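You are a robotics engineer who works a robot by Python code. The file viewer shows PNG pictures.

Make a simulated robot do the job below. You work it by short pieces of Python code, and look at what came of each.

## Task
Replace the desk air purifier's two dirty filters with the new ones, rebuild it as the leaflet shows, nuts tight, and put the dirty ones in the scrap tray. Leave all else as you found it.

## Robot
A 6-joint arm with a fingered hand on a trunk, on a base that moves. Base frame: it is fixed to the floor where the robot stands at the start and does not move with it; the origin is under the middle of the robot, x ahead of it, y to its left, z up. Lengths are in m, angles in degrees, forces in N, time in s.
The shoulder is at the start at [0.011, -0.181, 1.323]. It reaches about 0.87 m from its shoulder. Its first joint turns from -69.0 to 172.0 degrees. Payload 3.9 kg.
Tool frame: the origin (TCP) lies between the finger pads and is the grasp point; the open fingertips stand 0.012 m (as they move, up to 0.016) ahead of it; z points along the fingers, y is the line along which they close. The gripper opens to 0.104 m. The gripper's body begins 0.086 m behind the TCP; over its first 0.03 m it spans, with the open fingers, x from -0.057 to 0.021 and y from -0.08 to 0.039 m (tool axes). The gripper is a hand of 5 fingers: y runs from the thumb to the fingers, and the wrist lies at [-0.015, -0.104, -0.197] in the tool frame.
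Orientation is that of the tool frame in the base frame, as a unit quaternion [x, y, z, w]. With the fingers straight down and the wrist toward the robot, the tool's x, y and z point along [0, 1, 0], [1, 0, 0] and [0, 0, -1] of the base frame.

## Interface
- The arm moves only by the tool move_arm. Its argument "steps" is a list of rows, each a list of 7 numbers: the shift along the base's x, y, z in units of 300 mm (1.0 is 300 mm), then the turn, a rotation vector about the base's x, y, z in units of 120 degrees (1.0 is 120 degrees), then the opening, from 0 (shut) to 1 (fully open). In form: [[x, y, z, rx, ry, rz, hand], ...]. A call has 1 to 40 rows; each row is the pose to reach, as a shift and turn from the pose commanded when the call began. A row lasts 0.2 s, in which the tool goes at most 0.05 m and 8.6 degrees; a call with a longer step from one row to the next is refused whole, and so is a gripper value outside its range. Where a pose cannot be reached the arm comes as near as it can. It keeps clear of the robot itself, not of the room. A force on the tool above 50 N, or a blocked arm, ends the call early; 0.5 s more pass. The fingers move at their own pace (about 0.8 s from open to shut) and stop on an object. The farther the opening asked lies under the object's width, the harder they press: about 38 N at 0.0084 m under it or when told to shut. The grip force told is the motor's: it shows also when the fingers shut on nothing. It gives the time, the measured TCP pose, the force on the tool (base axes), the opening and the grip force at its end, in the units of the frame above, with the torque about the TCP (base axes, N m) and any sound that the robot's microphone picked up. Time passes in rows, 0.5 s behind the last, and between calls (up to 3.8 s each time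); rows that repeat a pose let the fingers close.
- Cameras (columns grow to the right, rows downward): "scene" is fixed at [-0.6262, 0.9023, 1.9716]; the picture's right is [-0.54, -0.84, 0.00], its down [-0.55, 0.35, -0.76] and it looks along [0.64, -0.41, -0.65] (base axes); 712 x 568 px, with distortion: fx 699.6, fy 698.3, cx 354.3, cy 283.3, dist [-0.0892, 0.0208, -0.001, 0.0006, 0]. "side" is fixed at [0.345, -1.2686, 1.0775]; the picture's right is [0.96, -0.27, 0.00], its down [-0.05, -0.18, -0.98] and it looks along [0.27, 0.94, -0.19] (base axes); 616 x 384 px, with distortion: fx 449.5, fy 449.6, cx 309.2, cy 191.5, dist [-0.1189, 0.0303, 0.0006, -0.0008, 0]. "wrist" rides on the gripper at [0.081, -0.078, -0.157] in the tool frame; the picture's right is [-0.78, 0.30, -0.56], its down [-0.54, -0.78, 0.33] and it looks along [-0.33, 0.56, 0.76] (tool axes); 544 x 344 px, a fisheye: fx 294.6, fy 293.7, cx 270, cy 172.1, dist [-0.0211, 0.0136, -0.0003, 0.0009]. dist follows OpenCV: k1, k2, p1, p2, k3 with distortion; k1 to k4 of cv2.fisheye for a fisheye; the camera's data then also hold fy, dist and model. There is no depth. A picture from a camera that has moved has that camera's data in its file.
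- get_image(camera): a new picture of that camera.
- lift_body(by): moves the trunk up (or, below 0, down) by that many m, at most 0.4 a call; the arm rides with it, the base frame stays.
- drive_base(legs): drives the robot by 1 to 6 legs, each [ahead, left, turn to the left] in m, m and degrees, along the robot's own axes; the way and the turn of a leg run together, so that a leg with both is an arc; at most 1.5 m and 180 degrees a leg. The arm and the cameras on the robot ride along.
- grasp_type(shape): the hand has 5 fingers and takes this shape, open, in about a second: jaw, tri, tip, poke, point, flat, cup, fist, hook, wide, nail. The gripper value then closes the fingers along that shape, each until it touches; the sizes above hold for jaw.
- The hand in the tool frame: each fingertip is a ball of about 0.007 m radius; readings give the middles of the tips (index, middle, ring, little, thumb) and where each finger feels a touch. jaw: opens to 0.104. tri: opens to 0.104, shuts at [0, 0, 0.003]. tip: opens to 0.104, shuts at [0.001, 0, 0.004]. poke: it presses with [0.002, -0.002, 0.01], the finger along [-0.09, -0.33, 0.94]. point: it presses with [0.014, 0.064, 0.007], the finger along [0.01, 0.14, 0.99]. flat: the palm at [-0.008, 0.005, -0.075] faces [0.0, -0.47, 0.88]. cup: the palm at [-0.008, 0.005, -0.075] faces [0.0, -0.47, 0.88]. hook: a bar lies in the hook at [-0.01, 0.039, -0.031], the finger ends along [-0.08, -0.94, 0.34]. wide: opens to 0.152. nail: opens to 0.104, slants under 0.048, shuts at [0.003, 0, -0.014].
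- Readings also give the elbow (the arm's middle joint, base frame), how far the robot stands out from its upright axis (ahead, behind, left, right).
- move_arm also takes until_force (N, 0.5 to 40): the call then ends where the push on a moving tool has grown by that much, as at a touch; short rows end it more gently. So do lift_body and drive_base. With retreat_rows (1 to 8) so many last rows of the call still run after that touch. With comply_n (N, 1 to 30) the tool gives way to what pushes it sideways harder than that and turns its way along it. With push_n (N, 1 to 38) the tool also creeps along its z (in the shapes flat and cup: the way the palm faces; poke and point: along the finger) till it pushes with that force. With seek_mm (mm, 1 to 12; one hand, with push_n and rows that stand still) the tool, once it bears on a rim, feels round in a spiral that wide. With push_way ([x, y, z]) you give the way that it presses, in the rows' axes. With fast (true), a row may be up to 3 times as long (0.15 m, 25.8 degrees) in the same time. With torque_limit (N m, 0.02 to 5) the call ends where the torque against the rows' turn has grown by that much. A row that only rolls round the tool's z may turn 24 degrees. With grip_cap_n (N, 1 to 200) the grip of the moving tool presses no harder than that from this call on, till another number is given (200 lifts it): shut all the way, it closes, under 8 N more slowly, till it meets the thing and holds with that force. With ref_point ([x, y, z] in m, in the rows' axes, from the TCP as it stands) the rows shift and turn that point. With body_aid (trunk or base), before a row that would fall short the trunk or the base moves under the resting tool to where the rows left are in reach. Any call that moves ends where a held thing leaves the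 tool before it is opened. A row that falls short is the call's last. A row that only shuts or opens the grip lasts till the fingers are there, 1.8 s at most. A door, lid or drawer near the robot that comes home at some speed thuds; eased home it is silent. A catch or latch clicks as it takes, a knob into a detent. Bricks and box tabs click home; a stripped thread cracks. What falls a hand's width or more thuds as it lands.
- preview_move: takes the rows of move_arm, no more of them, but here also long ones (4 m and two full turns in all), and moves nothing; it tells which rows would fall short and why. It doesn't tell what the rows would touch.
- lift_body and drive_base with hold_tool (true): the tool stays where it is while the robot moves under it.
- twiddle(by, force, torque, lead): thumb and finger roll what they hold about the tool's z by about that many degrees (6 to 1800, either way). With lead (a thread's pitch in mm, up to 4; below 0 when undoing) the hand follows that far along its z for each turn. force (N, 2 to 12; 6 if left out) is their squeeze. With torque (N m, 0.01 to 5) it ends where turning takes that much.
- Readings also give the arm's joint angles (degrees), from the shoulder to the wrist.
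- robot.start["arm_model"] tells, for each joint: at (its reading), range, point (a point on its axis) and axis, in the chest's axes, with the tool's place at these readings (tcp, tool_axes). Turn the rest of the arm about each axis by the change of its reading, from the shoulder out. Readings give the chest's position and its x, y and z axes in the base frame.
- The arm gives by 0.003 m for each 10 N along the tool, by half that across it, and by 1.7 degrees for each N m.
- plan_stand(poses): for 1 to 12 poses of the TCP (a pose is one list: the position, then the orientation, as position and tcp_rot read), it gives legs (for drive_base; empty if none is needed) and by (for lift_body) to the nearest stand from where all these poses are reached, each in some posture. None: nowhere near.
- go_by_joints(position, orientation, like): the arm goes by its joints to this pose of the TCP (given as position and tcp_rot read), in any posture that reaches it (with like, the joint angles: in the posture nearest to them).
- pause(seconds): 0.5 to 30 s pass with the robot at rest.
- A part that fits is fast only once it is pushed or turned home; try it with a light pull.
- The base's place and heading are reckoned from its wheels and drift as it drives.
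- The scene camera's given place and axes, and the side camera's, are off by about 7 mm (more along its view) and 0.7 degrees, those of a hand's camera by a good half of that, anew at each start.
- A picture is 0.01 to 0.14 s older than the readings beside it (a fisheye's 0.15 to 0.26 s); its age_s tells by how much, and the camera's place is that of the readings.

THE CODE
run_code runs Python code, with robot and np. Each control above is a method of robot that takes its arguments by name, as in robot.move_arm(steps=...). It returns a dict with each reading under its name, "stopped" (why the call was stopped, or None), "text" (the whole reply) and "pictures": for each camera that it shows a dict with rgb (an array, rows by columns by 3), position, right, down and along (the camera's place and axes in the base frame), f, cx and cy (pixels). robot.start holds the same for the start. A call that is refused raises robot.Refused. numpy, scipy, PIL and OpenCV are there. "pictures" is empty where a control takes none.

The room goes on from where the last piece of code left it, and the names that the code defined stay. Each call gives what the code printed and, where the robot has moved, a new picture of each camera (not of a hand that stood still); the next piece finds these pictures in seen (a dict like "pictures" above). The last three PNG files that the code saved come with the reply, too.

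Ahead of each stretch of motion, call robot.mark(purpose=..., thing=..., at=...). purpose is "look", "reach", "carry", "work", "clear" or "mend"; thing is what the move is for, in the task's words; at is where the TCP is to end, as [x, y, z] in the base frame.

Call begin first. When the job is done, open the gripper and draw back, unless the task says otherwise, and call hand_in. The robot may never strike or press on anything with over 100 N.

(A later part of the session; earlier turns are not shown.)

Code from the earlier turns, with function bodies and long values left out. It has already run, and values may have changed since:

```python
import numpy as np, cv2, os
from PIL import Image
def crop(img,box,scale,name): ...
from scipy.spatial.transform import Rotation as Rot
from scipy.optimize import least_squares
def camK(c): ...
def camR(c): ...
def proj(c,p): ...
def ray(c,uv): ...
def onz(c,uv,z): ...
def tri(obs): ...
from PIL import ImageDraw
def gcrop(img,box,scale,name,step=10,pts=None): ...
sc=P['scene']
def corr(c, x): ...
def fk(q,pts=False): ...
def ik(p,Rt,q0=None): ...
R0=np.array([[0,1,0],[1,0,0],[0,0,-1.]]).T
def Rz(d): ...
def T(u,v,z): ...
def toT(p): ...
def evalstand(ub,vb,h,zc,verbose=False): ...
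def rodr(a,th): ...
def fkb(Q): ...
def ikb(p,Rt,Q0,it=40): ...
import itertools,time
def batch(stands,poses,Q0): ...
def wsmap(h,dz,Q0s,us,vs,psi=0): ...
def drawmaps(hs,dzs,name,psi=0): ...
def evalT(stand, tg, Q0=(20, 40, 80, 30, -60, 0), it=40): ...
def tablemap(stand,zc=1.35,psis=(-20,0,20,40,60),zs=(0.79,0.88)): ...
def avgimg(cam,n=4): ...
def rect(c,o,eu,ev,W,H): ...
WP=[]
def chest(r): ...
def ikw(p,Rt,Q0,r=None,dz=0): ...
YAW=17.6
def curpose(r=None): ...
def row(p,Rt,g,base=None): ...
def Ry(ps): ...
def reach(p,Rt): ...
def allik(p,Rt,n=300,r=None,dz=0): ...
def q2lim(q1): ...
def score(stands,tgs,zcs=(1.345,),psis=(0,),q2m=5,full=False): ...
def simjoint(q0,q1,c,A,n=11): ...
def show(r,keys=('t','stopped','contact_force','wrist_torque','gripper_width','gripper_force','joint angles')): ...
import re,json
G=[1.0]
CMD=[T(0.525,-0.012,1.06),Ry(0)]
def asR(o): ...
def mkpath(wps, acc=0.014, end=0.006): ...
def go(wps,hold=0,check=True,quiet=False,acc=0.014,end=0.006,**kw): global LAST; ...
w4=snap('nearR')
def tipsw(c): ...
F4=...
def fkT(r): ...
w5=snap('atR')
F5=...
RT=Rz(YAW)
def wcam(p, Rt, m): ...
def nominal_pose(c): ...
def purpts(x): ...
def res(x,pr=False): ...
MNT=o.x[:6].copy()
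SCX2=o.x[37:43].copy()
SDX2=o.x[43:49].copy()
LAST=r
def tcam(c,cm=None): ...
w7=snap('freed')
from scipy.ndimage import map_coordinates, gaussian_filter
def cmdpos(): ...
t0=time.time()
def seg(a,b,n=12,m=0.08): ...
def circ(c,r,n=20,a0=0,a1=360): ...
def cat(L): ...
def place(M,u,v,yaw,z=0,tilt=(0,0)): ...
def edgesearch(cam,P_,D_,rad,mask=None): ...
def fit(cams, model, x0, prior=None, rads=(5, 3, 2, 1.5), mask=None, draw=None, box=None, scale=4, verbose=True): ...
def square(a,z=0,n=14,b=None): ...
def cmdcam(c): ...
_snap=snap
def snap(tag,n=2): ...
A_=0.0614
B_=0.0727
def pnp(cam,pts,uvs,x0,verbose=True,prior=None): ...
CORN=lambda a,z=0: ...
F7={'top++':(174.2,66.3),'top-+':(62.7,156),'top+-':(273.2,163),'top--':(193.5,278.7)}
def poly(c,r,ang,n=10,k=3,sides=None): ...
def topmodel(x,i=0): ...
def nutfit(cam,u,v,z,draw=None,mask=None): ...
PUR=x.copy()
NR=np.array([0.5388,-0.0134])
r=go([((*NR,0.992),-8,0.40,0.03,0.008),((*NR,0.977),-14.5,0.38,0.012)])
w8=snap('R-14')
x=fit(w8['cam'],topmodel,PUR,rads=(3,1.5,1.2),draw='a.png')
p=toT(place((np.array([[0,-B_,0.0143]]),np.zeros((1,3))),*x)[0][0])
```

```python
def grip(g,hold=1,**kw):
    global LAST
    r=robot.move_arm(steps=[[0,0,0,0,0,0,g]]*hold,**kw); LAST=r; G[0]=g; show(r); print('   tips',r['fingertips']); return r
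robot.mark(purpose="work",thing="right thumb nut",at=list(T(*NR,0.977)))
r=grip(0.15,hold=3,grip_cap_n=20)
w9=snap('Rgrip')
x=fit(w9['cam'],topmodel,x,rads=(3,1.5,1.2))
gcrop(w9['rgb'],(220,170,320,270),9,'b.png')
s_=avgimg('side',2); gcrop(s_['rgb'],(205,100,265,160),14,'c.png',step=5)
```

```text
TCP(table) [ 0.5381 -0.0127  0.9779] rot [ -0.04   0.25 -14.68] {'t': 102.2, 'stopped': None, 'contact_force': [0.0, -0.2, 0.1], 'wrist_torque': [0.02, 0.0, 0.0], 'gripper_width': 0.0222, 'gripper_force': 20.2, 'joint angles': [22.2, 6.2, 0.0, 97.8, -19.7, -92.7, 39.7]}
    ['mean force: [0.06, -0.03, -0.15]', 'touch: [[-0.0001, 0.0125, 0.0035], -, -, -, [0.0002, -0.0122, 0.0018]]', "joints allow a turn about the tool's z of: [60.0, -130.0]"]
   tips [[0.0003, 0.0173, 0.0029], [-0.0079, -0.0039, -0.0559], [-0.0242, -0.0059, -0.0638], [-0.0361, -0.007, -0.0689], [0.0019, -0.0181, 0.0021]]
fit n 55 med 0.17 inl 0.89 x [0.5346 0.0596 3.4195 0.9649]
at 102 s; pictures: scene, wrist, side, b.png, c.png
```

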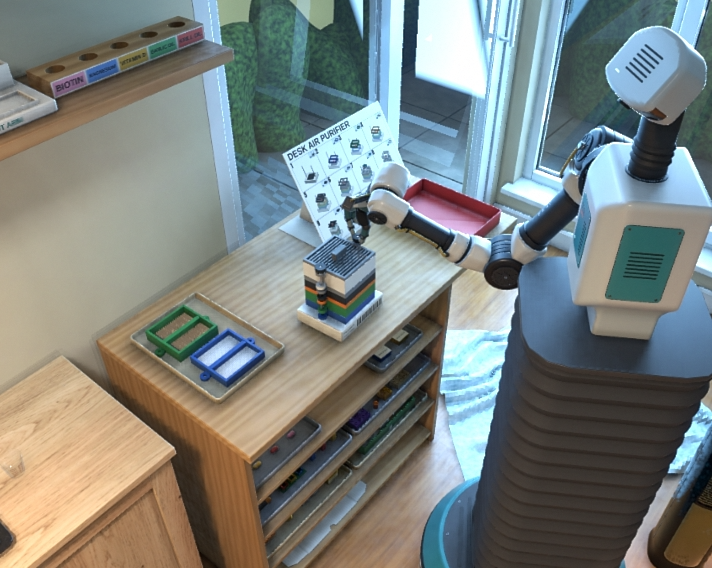

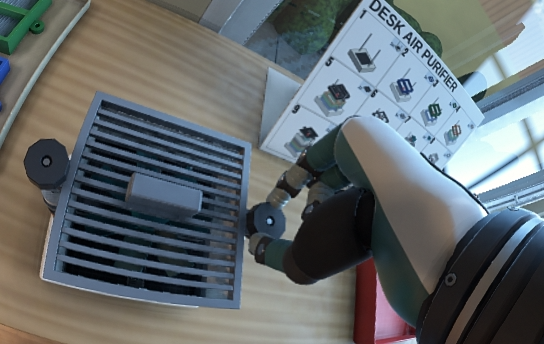

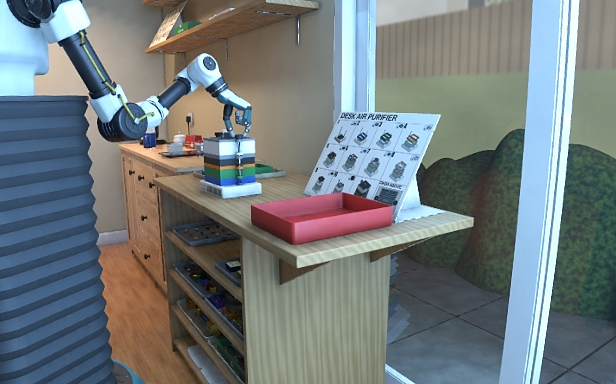

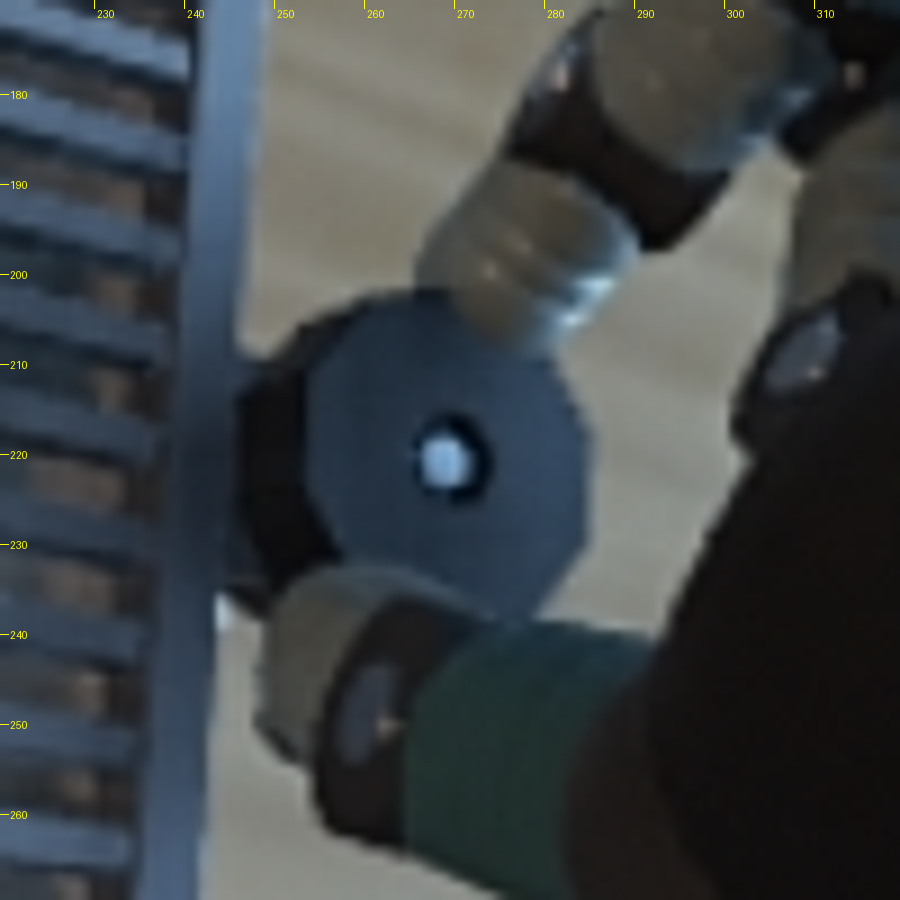

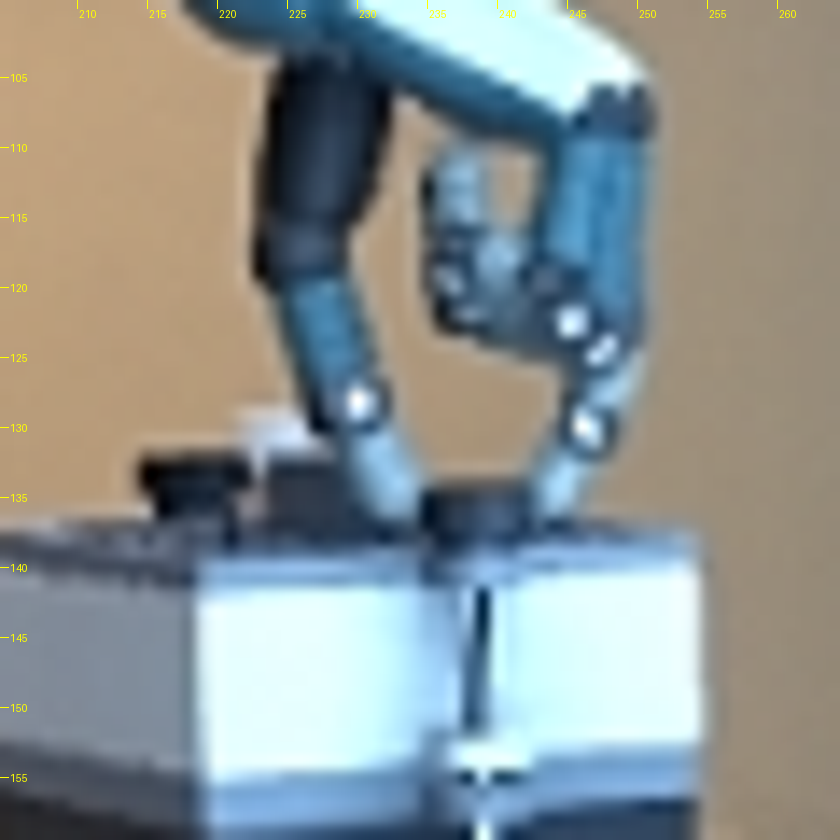

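```python
def purfit(c,x,draw=None):
    x=fit(c['cam'],topmodel,x,rads=(2.5,1.5,1.2),draw=draw); return x
def nutpos(x,sgn,dz=0.0143): return toT(place((np.array([[0,sgn*B_,dz]]),np.zeros((1,3))),*x[:4])[0][0])
r=go([((*NR,0.977),21.5,0.15,0.025)],hold=2,torque_limit=0.55)
print(r['fingertips'])
w10=snap('R+21')
x=purfit(w10,PUR,'a.png')
nutfit(w10['cam'],*nutpos(x,-1),draw='b.png')
```

```text
TCP(table) [ 0.5396 -0.0136  0.9789] rot [-0.23  0.12 21.37] {'t': 105.6, 'stopped': None, 'contact_force': [1.8, 0.9, 2.7], 'wrist_torque': [-0.04, 0.04, 0.09], 'gripper_width': 0.0219, 'gripper_force': 19.5, 'joint angles': [17.3, 18.8, 0.0, 105.5, 11.3, -86.1, 13.5]}
    ['mean force: [-0.17, 1.59, 0.66]', 'touch: [[0.001, 0.0132, 0.0029], -, -, -, [0.0027, -0.0128, 0.0023]]', "joints allow a turn about the tool's z of: [100.0, -100.0]"]
    cmd [ 0.5388 -0.0134  0.977 ] rows 12
[[0.0003, 0.0173, 0.0029], [-0.0069, -0.0031, -0.0601], [-0.0251, -0.0046, -0.0644], [-0.0365, -0.0051, -0.071], [0.0045, -0.0183, 0.0026]]
fit n 55 med 0.15 inl 0.89 x [0.5343 0.0598 3.6373 0.9648]
  nut [ 0.5378 -0.013  35.8817  0.0135  0.0032] 0.26
at 106 s; pictures: scene, wrist, side, a.png, b.png
```

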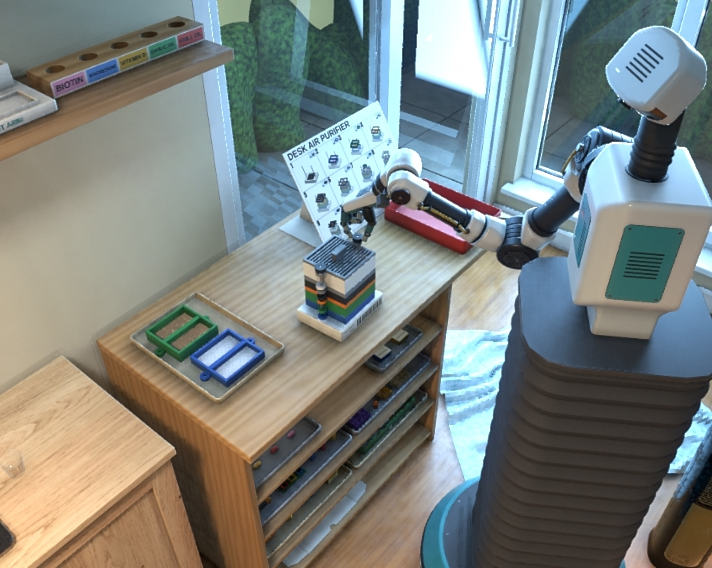

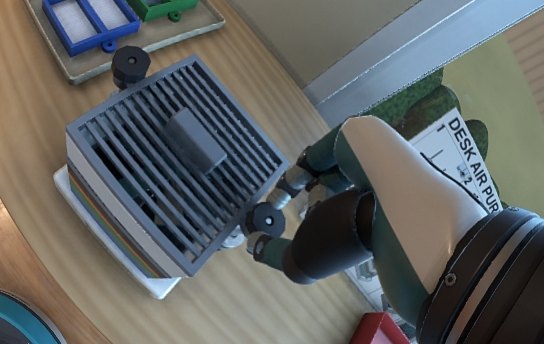

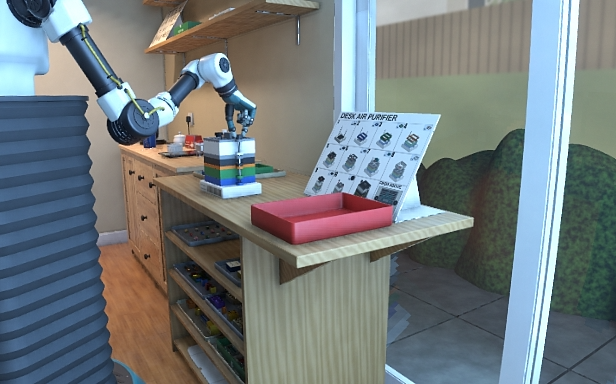

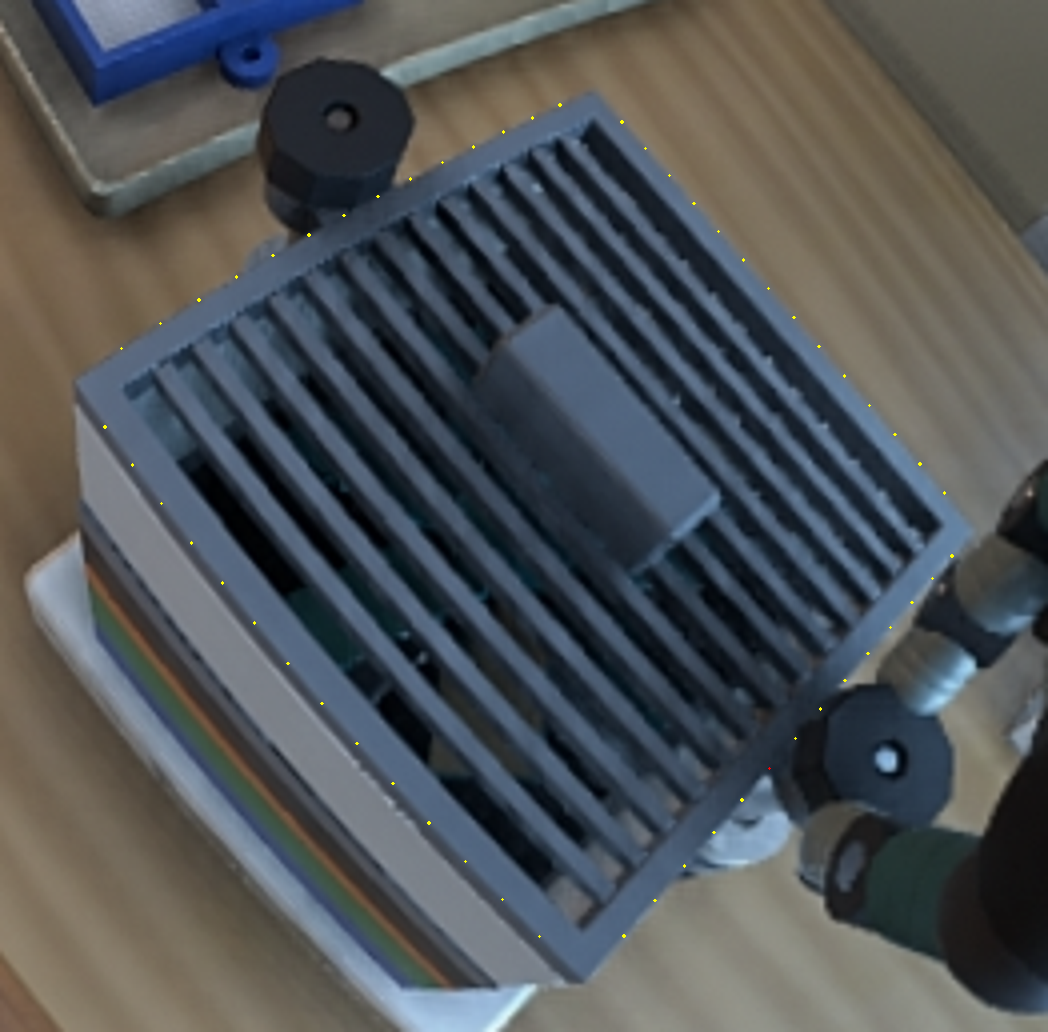

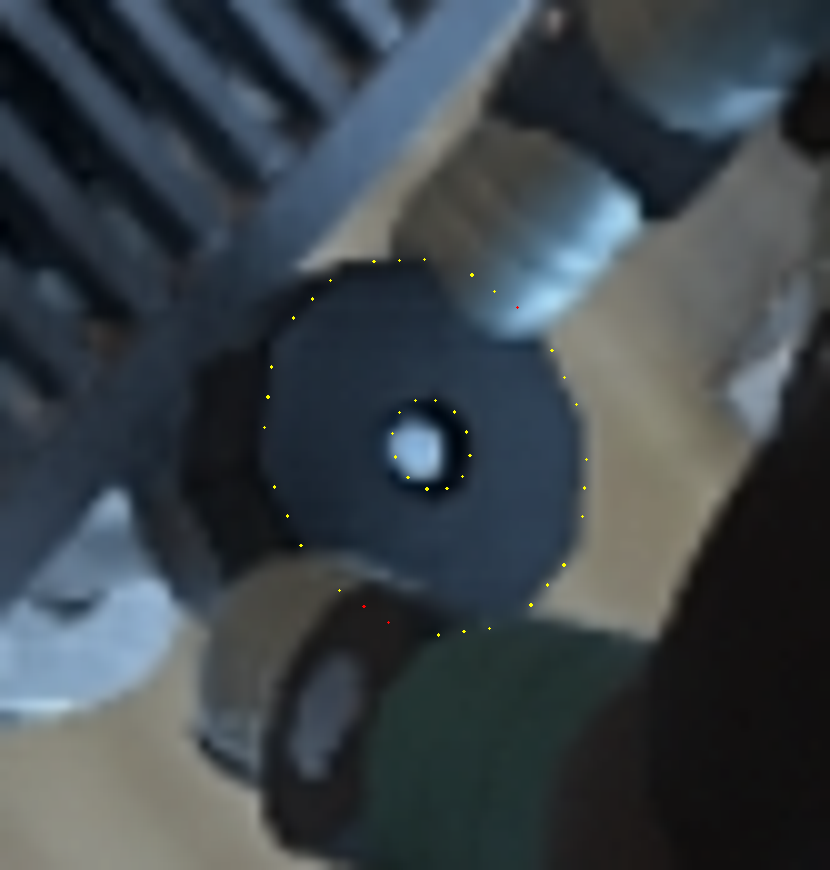

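```python
def psi_of(Rt): return Rot.from_matrix(Rz(-YAW)@Rt@R0.T).as_rotvec(degrees=True)[2]
def turnrows(p0,p1,g,vmax=12,shift=np.zeros(3),base=None):
    # rows that roll from p0 to p1 (deg, relative to call start), eased
    d=p1-p0; n=int(np.ceil(abs(d)/vmax))+2
    w=np.ones(n); w[0]=w[-1]=0.3; w[1]=w[-2]=0.75 if n>3 else w[1]; s=np.cumsum(w)/w.sum()
    return [list(shift/0.3)+[0,0,(p0+d*k)/120,g] for k in s]
def run(rows,**kw):
    global LAST
    t=robot.preview_move(steps=rows)['text']
    assert 'every row is in reach' in t,t
    r=robot.move_arm(steps=rows,**kw); LAST=r; G[0]=rows[-1][6]
    if r['stopped'] is None and not any(k in kw for k in('push_n','comply_n','seek_mm')):
        CMD[0]=CMD[0]+np.array(rows[-1][:3])*0.3; CMD[1]=Rot.from_rotvec(np.array(rows[-1][3:6])*120,degrees=True).as_matrix()@CMD[1]
    else:
        CMD[1]=curpose()[1] if np.abs(np.array(rows)[:,3:6]).max()>1e-4 or 'comply_n' in kw else CMD[1]; CMD[0]=cmdpos()
    show(r); print('    cmd',toT(CMD[0]),round(psi_of(CMD[1]),1)); return r
r=run(turnrows(0,65,0.15,10),grip_cap_n=10,torque_limit=0.4)
w11=snap('R+86')
x=purfit(w11,x,'a.png')
nutfit(w11['cam'],*nutpos(x,-1),draw='b.png')
```

```text
TCP(table) [ 0.5388 -0.0133  0.9771] rot [-0.45 -0.02 86.29] {'t': 107.8, 'stopped': None, 'contact_force': [-0.3, 1.2, 1.4], 'wrist_torque': [0.03, -0.01, -0.03], 'gripper_width': 0.0239, 'gripper_force': 10.1, 'joint angles': [27.5, 32.3, 0.0, 90.0, 61.2, -93.2, -46.7]}
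    ['touch: [[0.0005, 0.0134, 0.0046], -, -, -, [0.0008, -0.0128, 0.0024]]', "joints allow a turn about the tool's z of: [160.0, -30.0]"]
    cmd [ 0.5388 -0.0134  0.977 ] 86.5
fit n 38 med 0.12 inl 0.92 x [0.534  0.0588 4.0802 0.9644]
  nut [ 0.5385 -0.0138 27.9954  0.0134  0.0031] 0.29
at 108 s; pictures: scene, wrist, side, a.png, b.png
```

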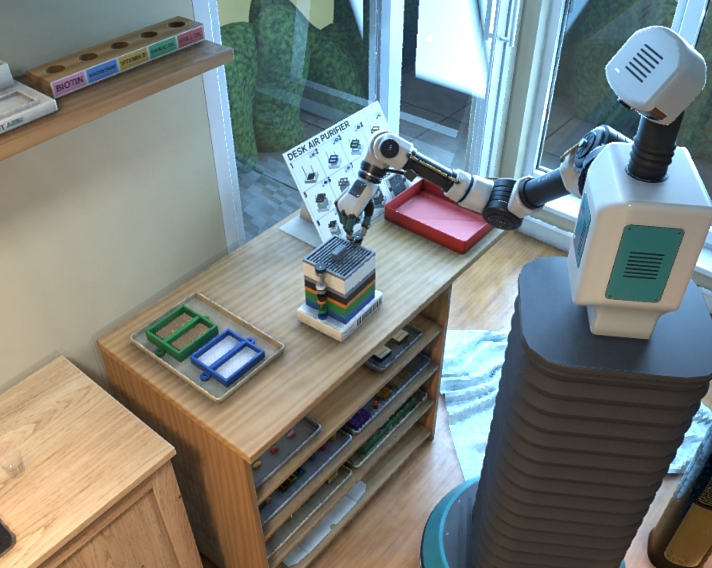

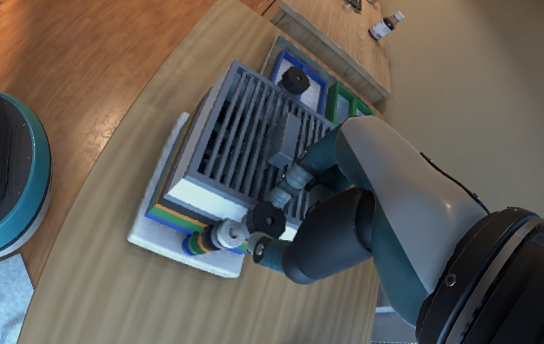

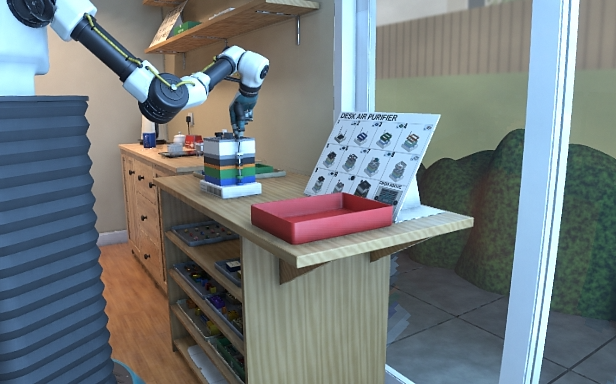

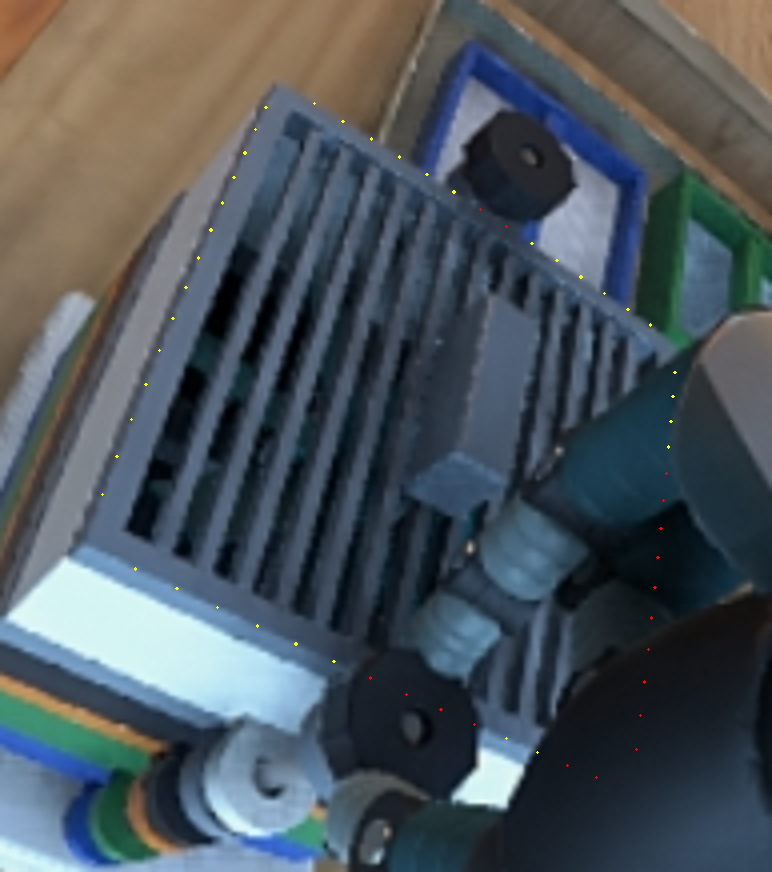

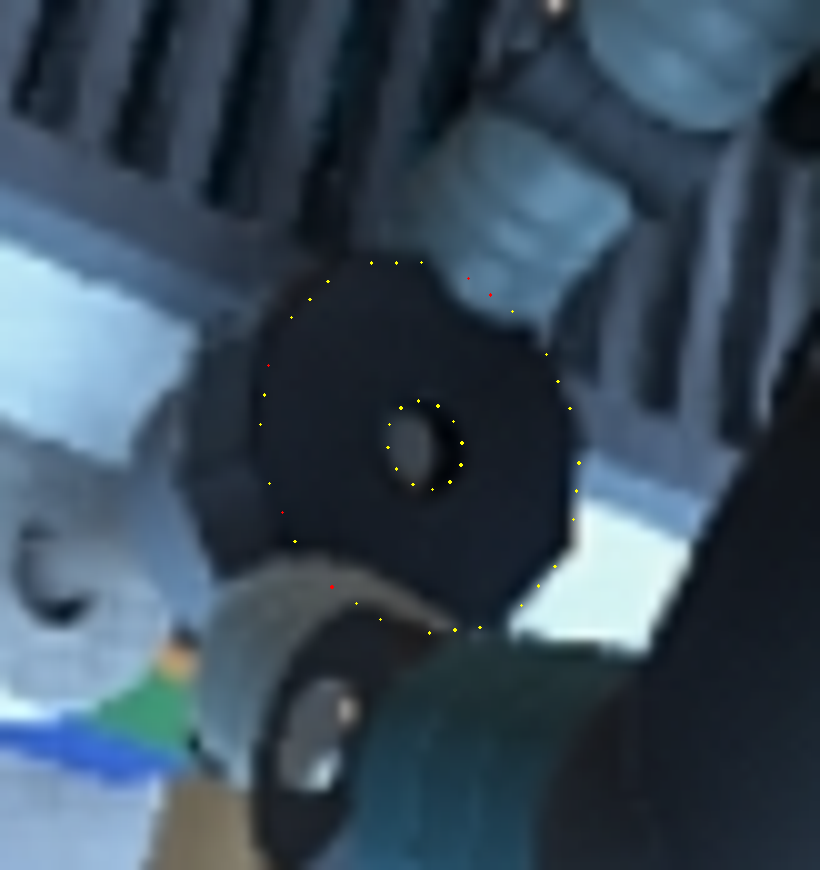

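```python
def nutz(c,xp,sgn,dz,draw=None):
    # nut axis fixed by the grille pose, height free
    def nm(x,i=0):
        p=nutpos(xp,sgn,0); return place(cat([poly((0,0,0),0.0136,0)]),p[0]+x[2],p[1]+x[3],x[1],p[2]+x[0])
    out=[]
    for a in (0,12,24):
        x=fit(c['cam'],nm,[dz,a,0,0],prior=[.005,30,.0003,.0003],rads=(3,2,1.2),verbose=False)
        e,n,ok=edgesearch(c['cam'],*nm(x),1.2); r=np.abs(((proj(c['cam'],nm(x)[0])-e)*n).sum(1)); out.append((np.where(ok,np.minimum(r,0.6),0.6).mean(),x))
    sc_,x=min(out,key=lambda t:t[0]); x[1]%=36
    if draw: fit(c['cam'],nm,x,prior=[.005,30,.0003,.0003],rads=(1.2,),draw=draw,scale=10,verbose=False)
    print('  nutz',x.round(4),round(sc_,2)); return x
def sidetop(x0,x1,y0=124,y1=137,img=None):
    im=(img if img is not None else avgimg('side',2)['rgb']).astype(float)[y0:y1,x0:x1].mean((1,2))
    return im.round()
def back(ps,dz=0,vmax=18):
    d=ps-psi_of(CMD[1]); sh=np.array([0,0,dz])
    return run([[0,0,0,0,0,0,0.38],list(sh/0.3)+[0,0,0,0.38]][:2 if dz else 1]+turnrows(0,d,0.38,vmax,sh))
def stroke(d,cap=10,vmax=12,tl=0.4):
    return run([[0,0,0,0,0,0,0.15]]*2+turnrows(0,d,0.15,vmax),grip_cap_n=cap,torque_limit=tl)
nutz(w7,PUR,-1,0.0143); nutz(w8,np.array([0.536,0.0593,2.414,0.9634]),-1,0.0143)
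r=back(-44)
w=snap('R-44'); x=purfit(w,x,'a.png'); nz=nutz(w,x,-1,0.0143,'b.png')
print(sidetop(236,240))
```

```text
nutz [ 0.0137  3.6391 -0.0006 -0.0003] 0.21
  nutz [ 0.0136  3.2957 -0.0006 -0.0001] 0.23
TCP(table) [ 0.539  -0.0129  0.9776] rot [  0.12   0.23 -44.1 ] {'t': 111.2, 'stopped': None, 'contact_force': [-0.1, -0.6, -0.8], 'wrist_torque': [0.02, 0.0, 0.0], 'gripper_width': 0.0405, 'gripper_force': 0.1, 'joint angles': [28.7, 1.4, 0.0, 85.7, -35.0, -101.0, 64.3]}
    ["joints allow a turn about the tool's z of: [30.0, -160.0]"]
    cmd [ 0.5388 -0.0134  0.977 ] -44.0
fit n 30 med 0.43 inl 0.53 x [0.5347 0.0592 4.1062 0.9633]
  nutz [ 0.014  27.0639 -0.0017  0.0006] 0.27
[ 92.  76.  70. 150. 151. 147. 147. 147. 148. 157. 101.  61.  63.]
at 111 s; pictures: scene, wrist, side, a.png, b.png
```

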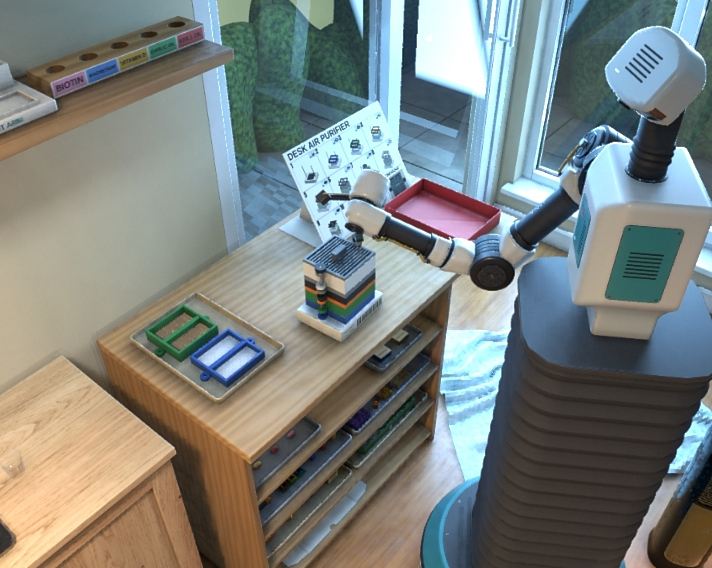

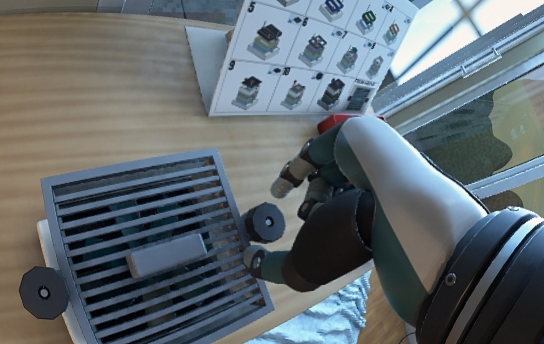

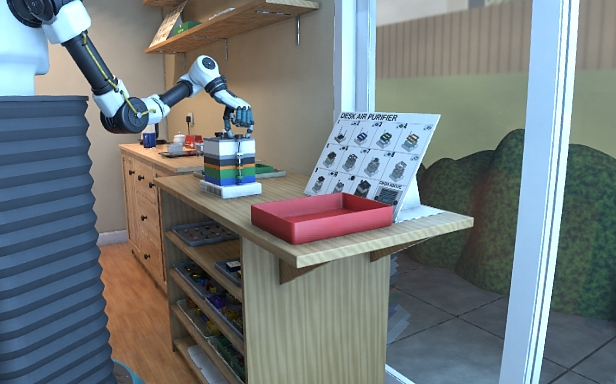

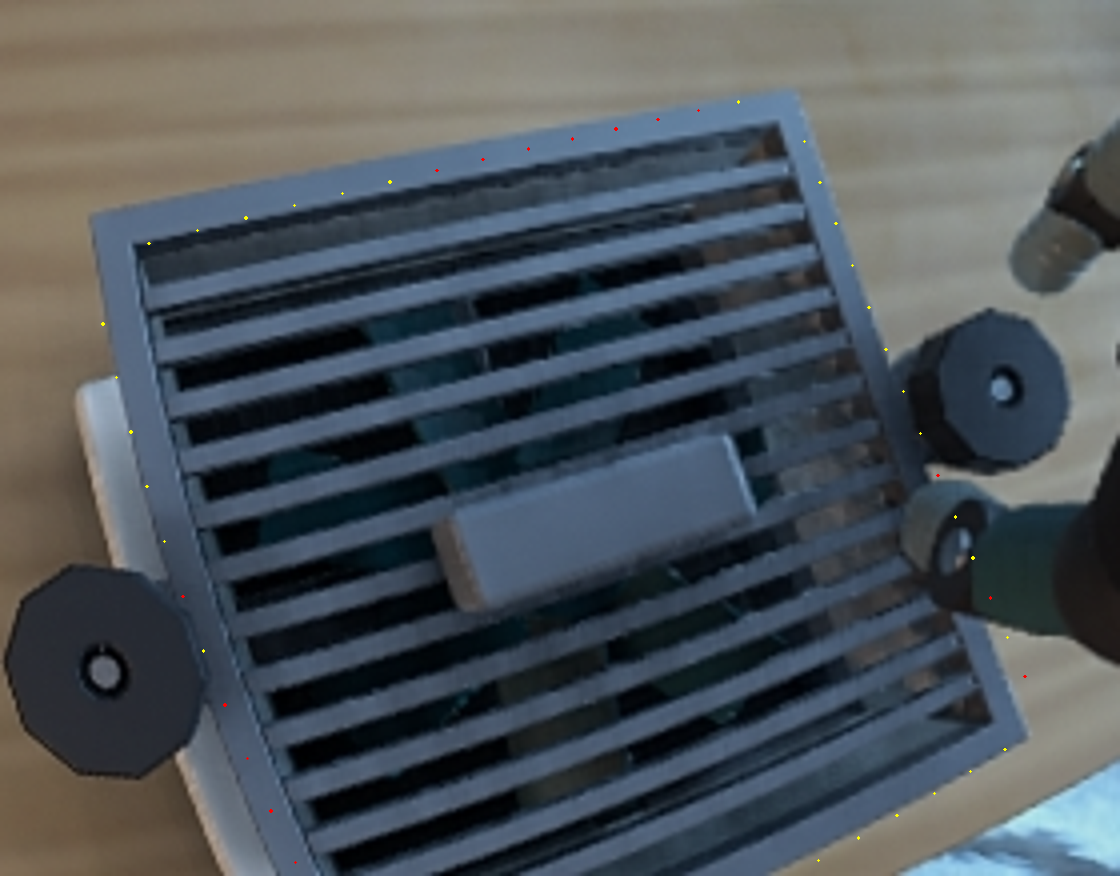

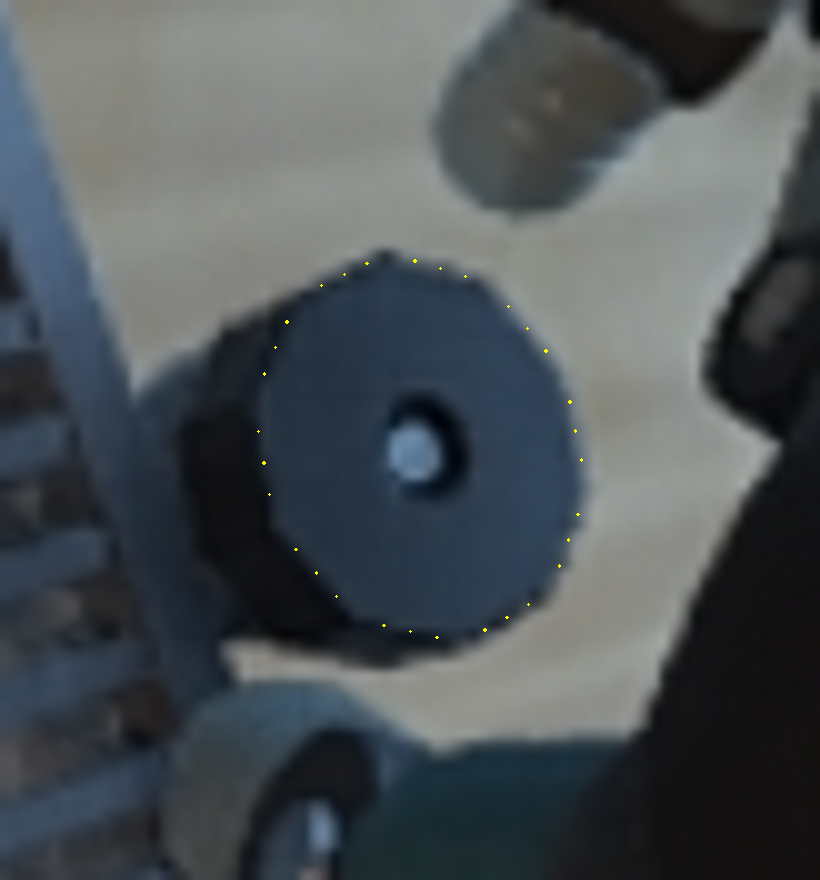

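```python
x=pnp(w['cam'],[(A_,A_,0),(A_,-A_,0),(-A_,-A_,0)],[(39.7,178.3),(217.3,147.3),(274.6,309)],[0.535,0.059,3,0.964])
x=purfit(w,x,'a.png'); nz=nutz(w,x,-1,0.0143)
print(Rot.from_matrix(nominal_pose(w)[1]@CMD[1].T).as_rotvec(degrees=True))
def scam():
    c=corr(avgimg('scene',2),SCX2); return c
def sdcam():
    c=corr(avgimg('side',2),SDX2); return c
s0=corr(sc,SCX2); s1=scam()
fit(s0,topmodel,[0.53,0.064,0.4,0.9638],prior=[.01,.01,5,.0002],rads=(1.5,1.2))
fit(s1,topmodel,[0.5347,0.059,3.5,0.9638],prior=[.01,.01,5,.0002],rads=(1.5,1.2),draw='b.png',scale=8)
```

```text
pnp [0.5374 0.0611 1.0028 0.9646] res 0.66
fit n 41 med 0.12 inl 0.9 x [0.5375 0.0612 1.0403 0.9648]
  nutz [ 0.0144 25.6509 -0.0008 -0.0001] 0.3
[-0.0302  0.0826  0.0378]
fit n 55 med 0.17 inl 0.69 x [0.5306 0.0645 0.5706 0.9638]
fit n 54 med 0.17 inl 0.78 x [0.536  0.0611 3.5225 0.9638]
at 111 s; pictures: a.png, b.png
```

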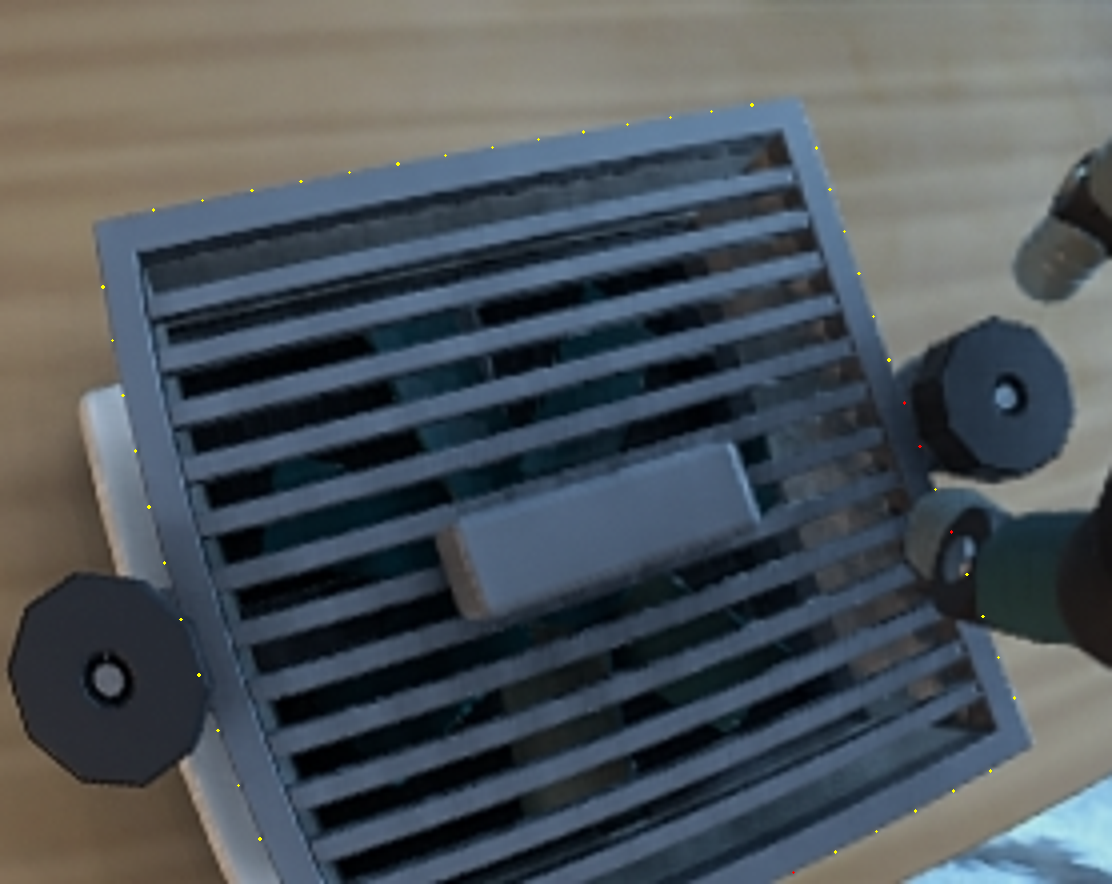

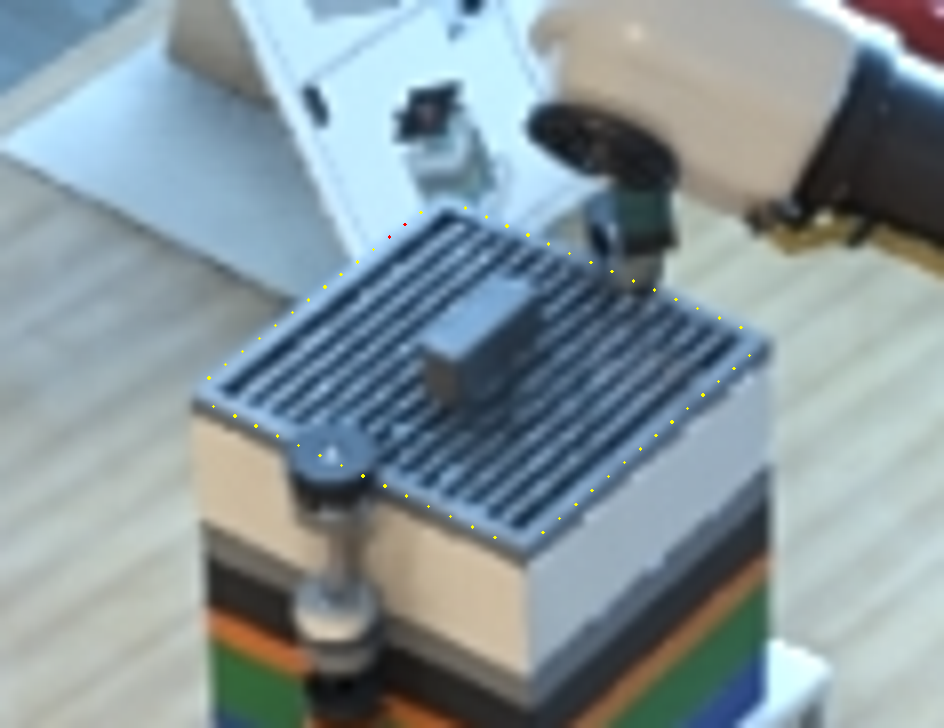

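```python
w=snap('R-44b'); print(w['age_s'])
x=pnp(w['cam'],[(A_,A_,0),(A_,-A_,0),(-A_,-A_,0)],[(39.7,178.3),(217.3,147.3),(274.6,309)],[0.535,0.059,3,0.964])
x=fit(w['cam'],topmodel,x,rads=(3,2,1.5,1.2),draw='a.png')
x=purfit(w,PUR,'b.png')
print(np.abs(w['rgb'].astype(float)-WP[-2]['rgb']).mean())
```

```text
0.188
pnp [0.5374 0.0611 1.0028 0.9646] res 0.66
fit n 40 med 0.12 inl 0.92 x [0.5376 0.0612 1.0445 0.9648]
fit n 41 med 0.12 inl 0.93 x [0.5376 0.0612 1.0453 0.9648]
2.822982572389421
at 111 s; pictures: a.png, b.png
```

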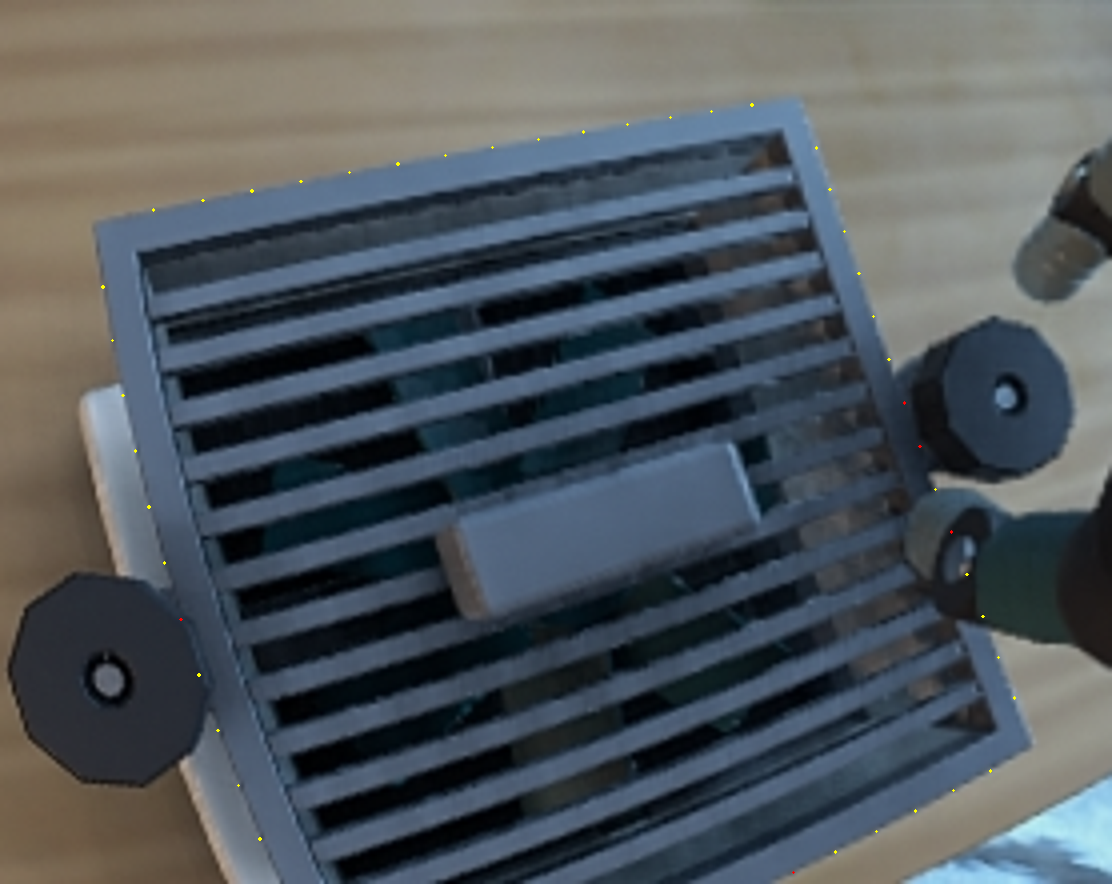

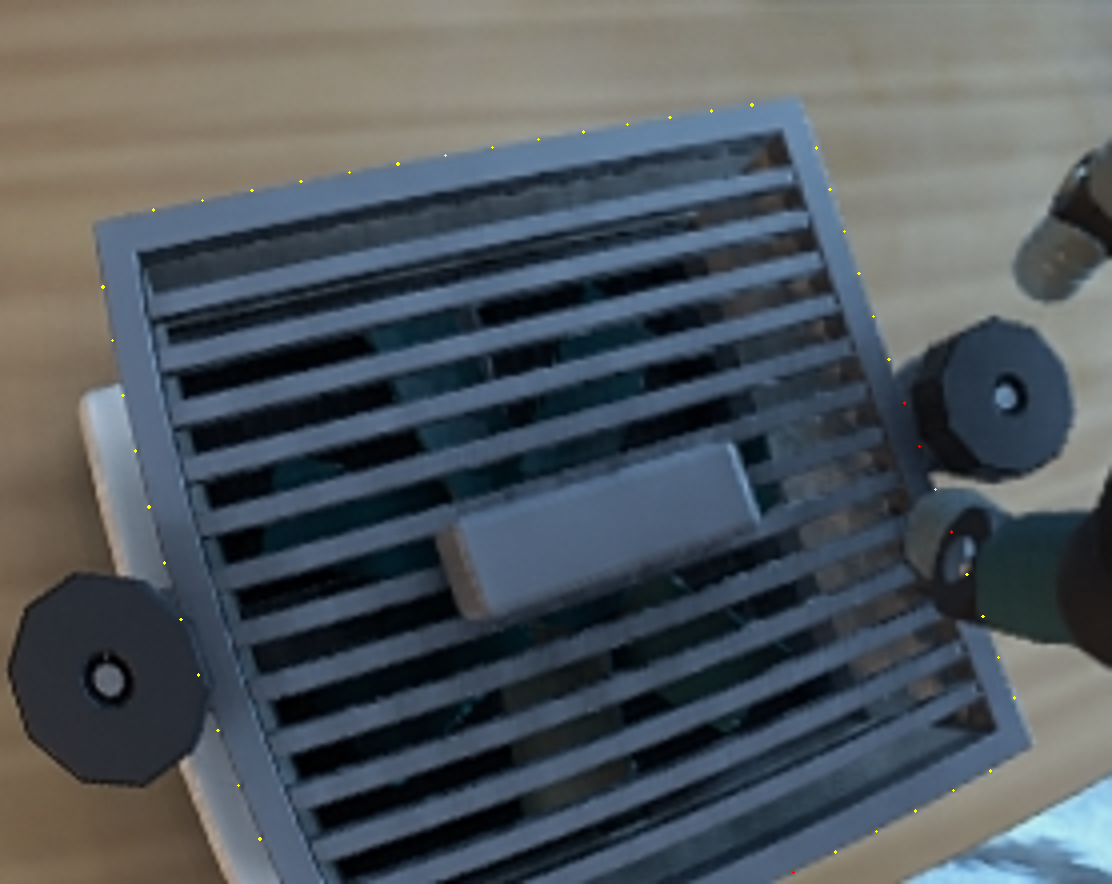

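```python
def back(ps,dz=0,vmax=18,hold=1):
    d=ps-psi_of(CMD[1]); sh=np.array([0,0,dz])
    rows=[[0,0,0,0,0,0,0.38],list(sh/0.3)+[0,0,0,0.38]][:2 if dz else 1]+turnrows(0,d,0.38,vmax,sh)
    return run(rows+[rows[-1]]*hold)
TURN=97
for k in range(2):
    r=stroke(134); TURN+=134
    if r['stopped']: break
    r=back(-44,dz=0.0006)
    w=snap('R-44'); x=purfit(w,PUR,'a.png'); nz=nutz(w,x,-1,0.0147+0.0007*k,'b.png')
    print(TURN,sidetop(236,240))
```

```text
TCP(table) [ 0.5394 -0.0137  0.9773] rot [-0.08  0.1  89.65] {'t': 115.3, 'stopped': None, 'contact_force': [-0.3, 0.6, -0.4], 'wrist_torque': [0.07, 0.0, -0.05], 'gripper_width': 0.0233, 'gripper_force': 4.4, 'joint angles': [28.8, 32.2, 0.0, 88.2, 62.6, -94.9, -50.3]}
    ['touch: [[0.0012, 0.0145, 0.0037], -, -, -, [-0.0002, -0.0127, 0.0033]]', "joints allow a turn about the tool's z of: [170.0, -30.0]"]
    cmd [ 0.5388 -0.0134  0.977 ] 90.0
TCP(table) [ 0.5386 -0.0131  0.9774] rot [ -0.23   0.12 -44.26] {'t': 119.0, 'stopped': None, 'contact_force': [0.1, -0.3, 0.3], 'wrist_torque': [0.02, 0.01, 0.0], 'gripper_width': 0.0402, 'gripper_force': 0.0, 'joint angles': [28.8, 1.2, 0.0, 85.5, -35.5, -101.3, 64.3]}
    ["joints allow a turn about the tool's z of: [30.0, -160.0]"]
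    cmd [ 0.5388 -0.0134  0.9776] -44.0
fit n 41 med 0.09 inl 0.9 x [0.5351 0.0609 3.4619 0.9655]
  nutz [ 0.0139 19.4954 -0.0009 -0.0008] 0.27
231 [ 92.  38.  70. 153. 150. 148. 147. 147. 149. 153.  84.  60.  68.]
TCP(table) [ 0.5382 -0.0118  0.9775] rot [-0.41 -0.3  90.23] {'t': 123.2, 'stopped': None, 'contact_force': [0.9, 3.1, 0.0], 'wrist_torque': [0.02, 0.0, -0.01], 'gripper_width': 0.0206, 'gripper_force': 10.2, 'joint angles': [28.8, 32.0, 0.0, 88.4, 62.5, -95.1, -50.6]}
    ['touch: [[0.0011, 0.0126, 0.0037], -, -, -, [-0.0011, -0.0142, 0.0042]]', "joints allow a turn about the tool's z of: [170.0, -30.0]"]
    cmd [ 0.5388 -0.0134  0.9776] 90.0
TCP(table) [ 0.539  -0.0136  0.979 ] rot [ -0.04   0.26 -44.26] {'t': 126.8, 'stopped': None, 'contact_force': [0.5, -0.8, -0.4], 'wrist_torque': [0.01, -0.02, -0.01], 'gripper_width': 0.0402, 'gripper_force': 0.1, 'joint angles': [28.9, 1.4, 0.0, 85.6, -35.1, -101.5, 64.2]}
    ["joints allow a turn about the tool's z of: [30.0, -160.0]"]
    cmd [ 0.5388 -0.0134  0.9782] -44.0
fit n 41 med 0.1 inl 0.9 x [0.5354 0.0607 3.2526 0.9647]
  nutz [ 0.0152 11.9372 -0.0012 -0.0001] 0.28
365 [ 78.  33. 114. 157. 149. 148. 147. 147. 149. 153.  91.  60.  66.]
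at 127 s; pictures: scene, wrist, side, a.png, b.png
```

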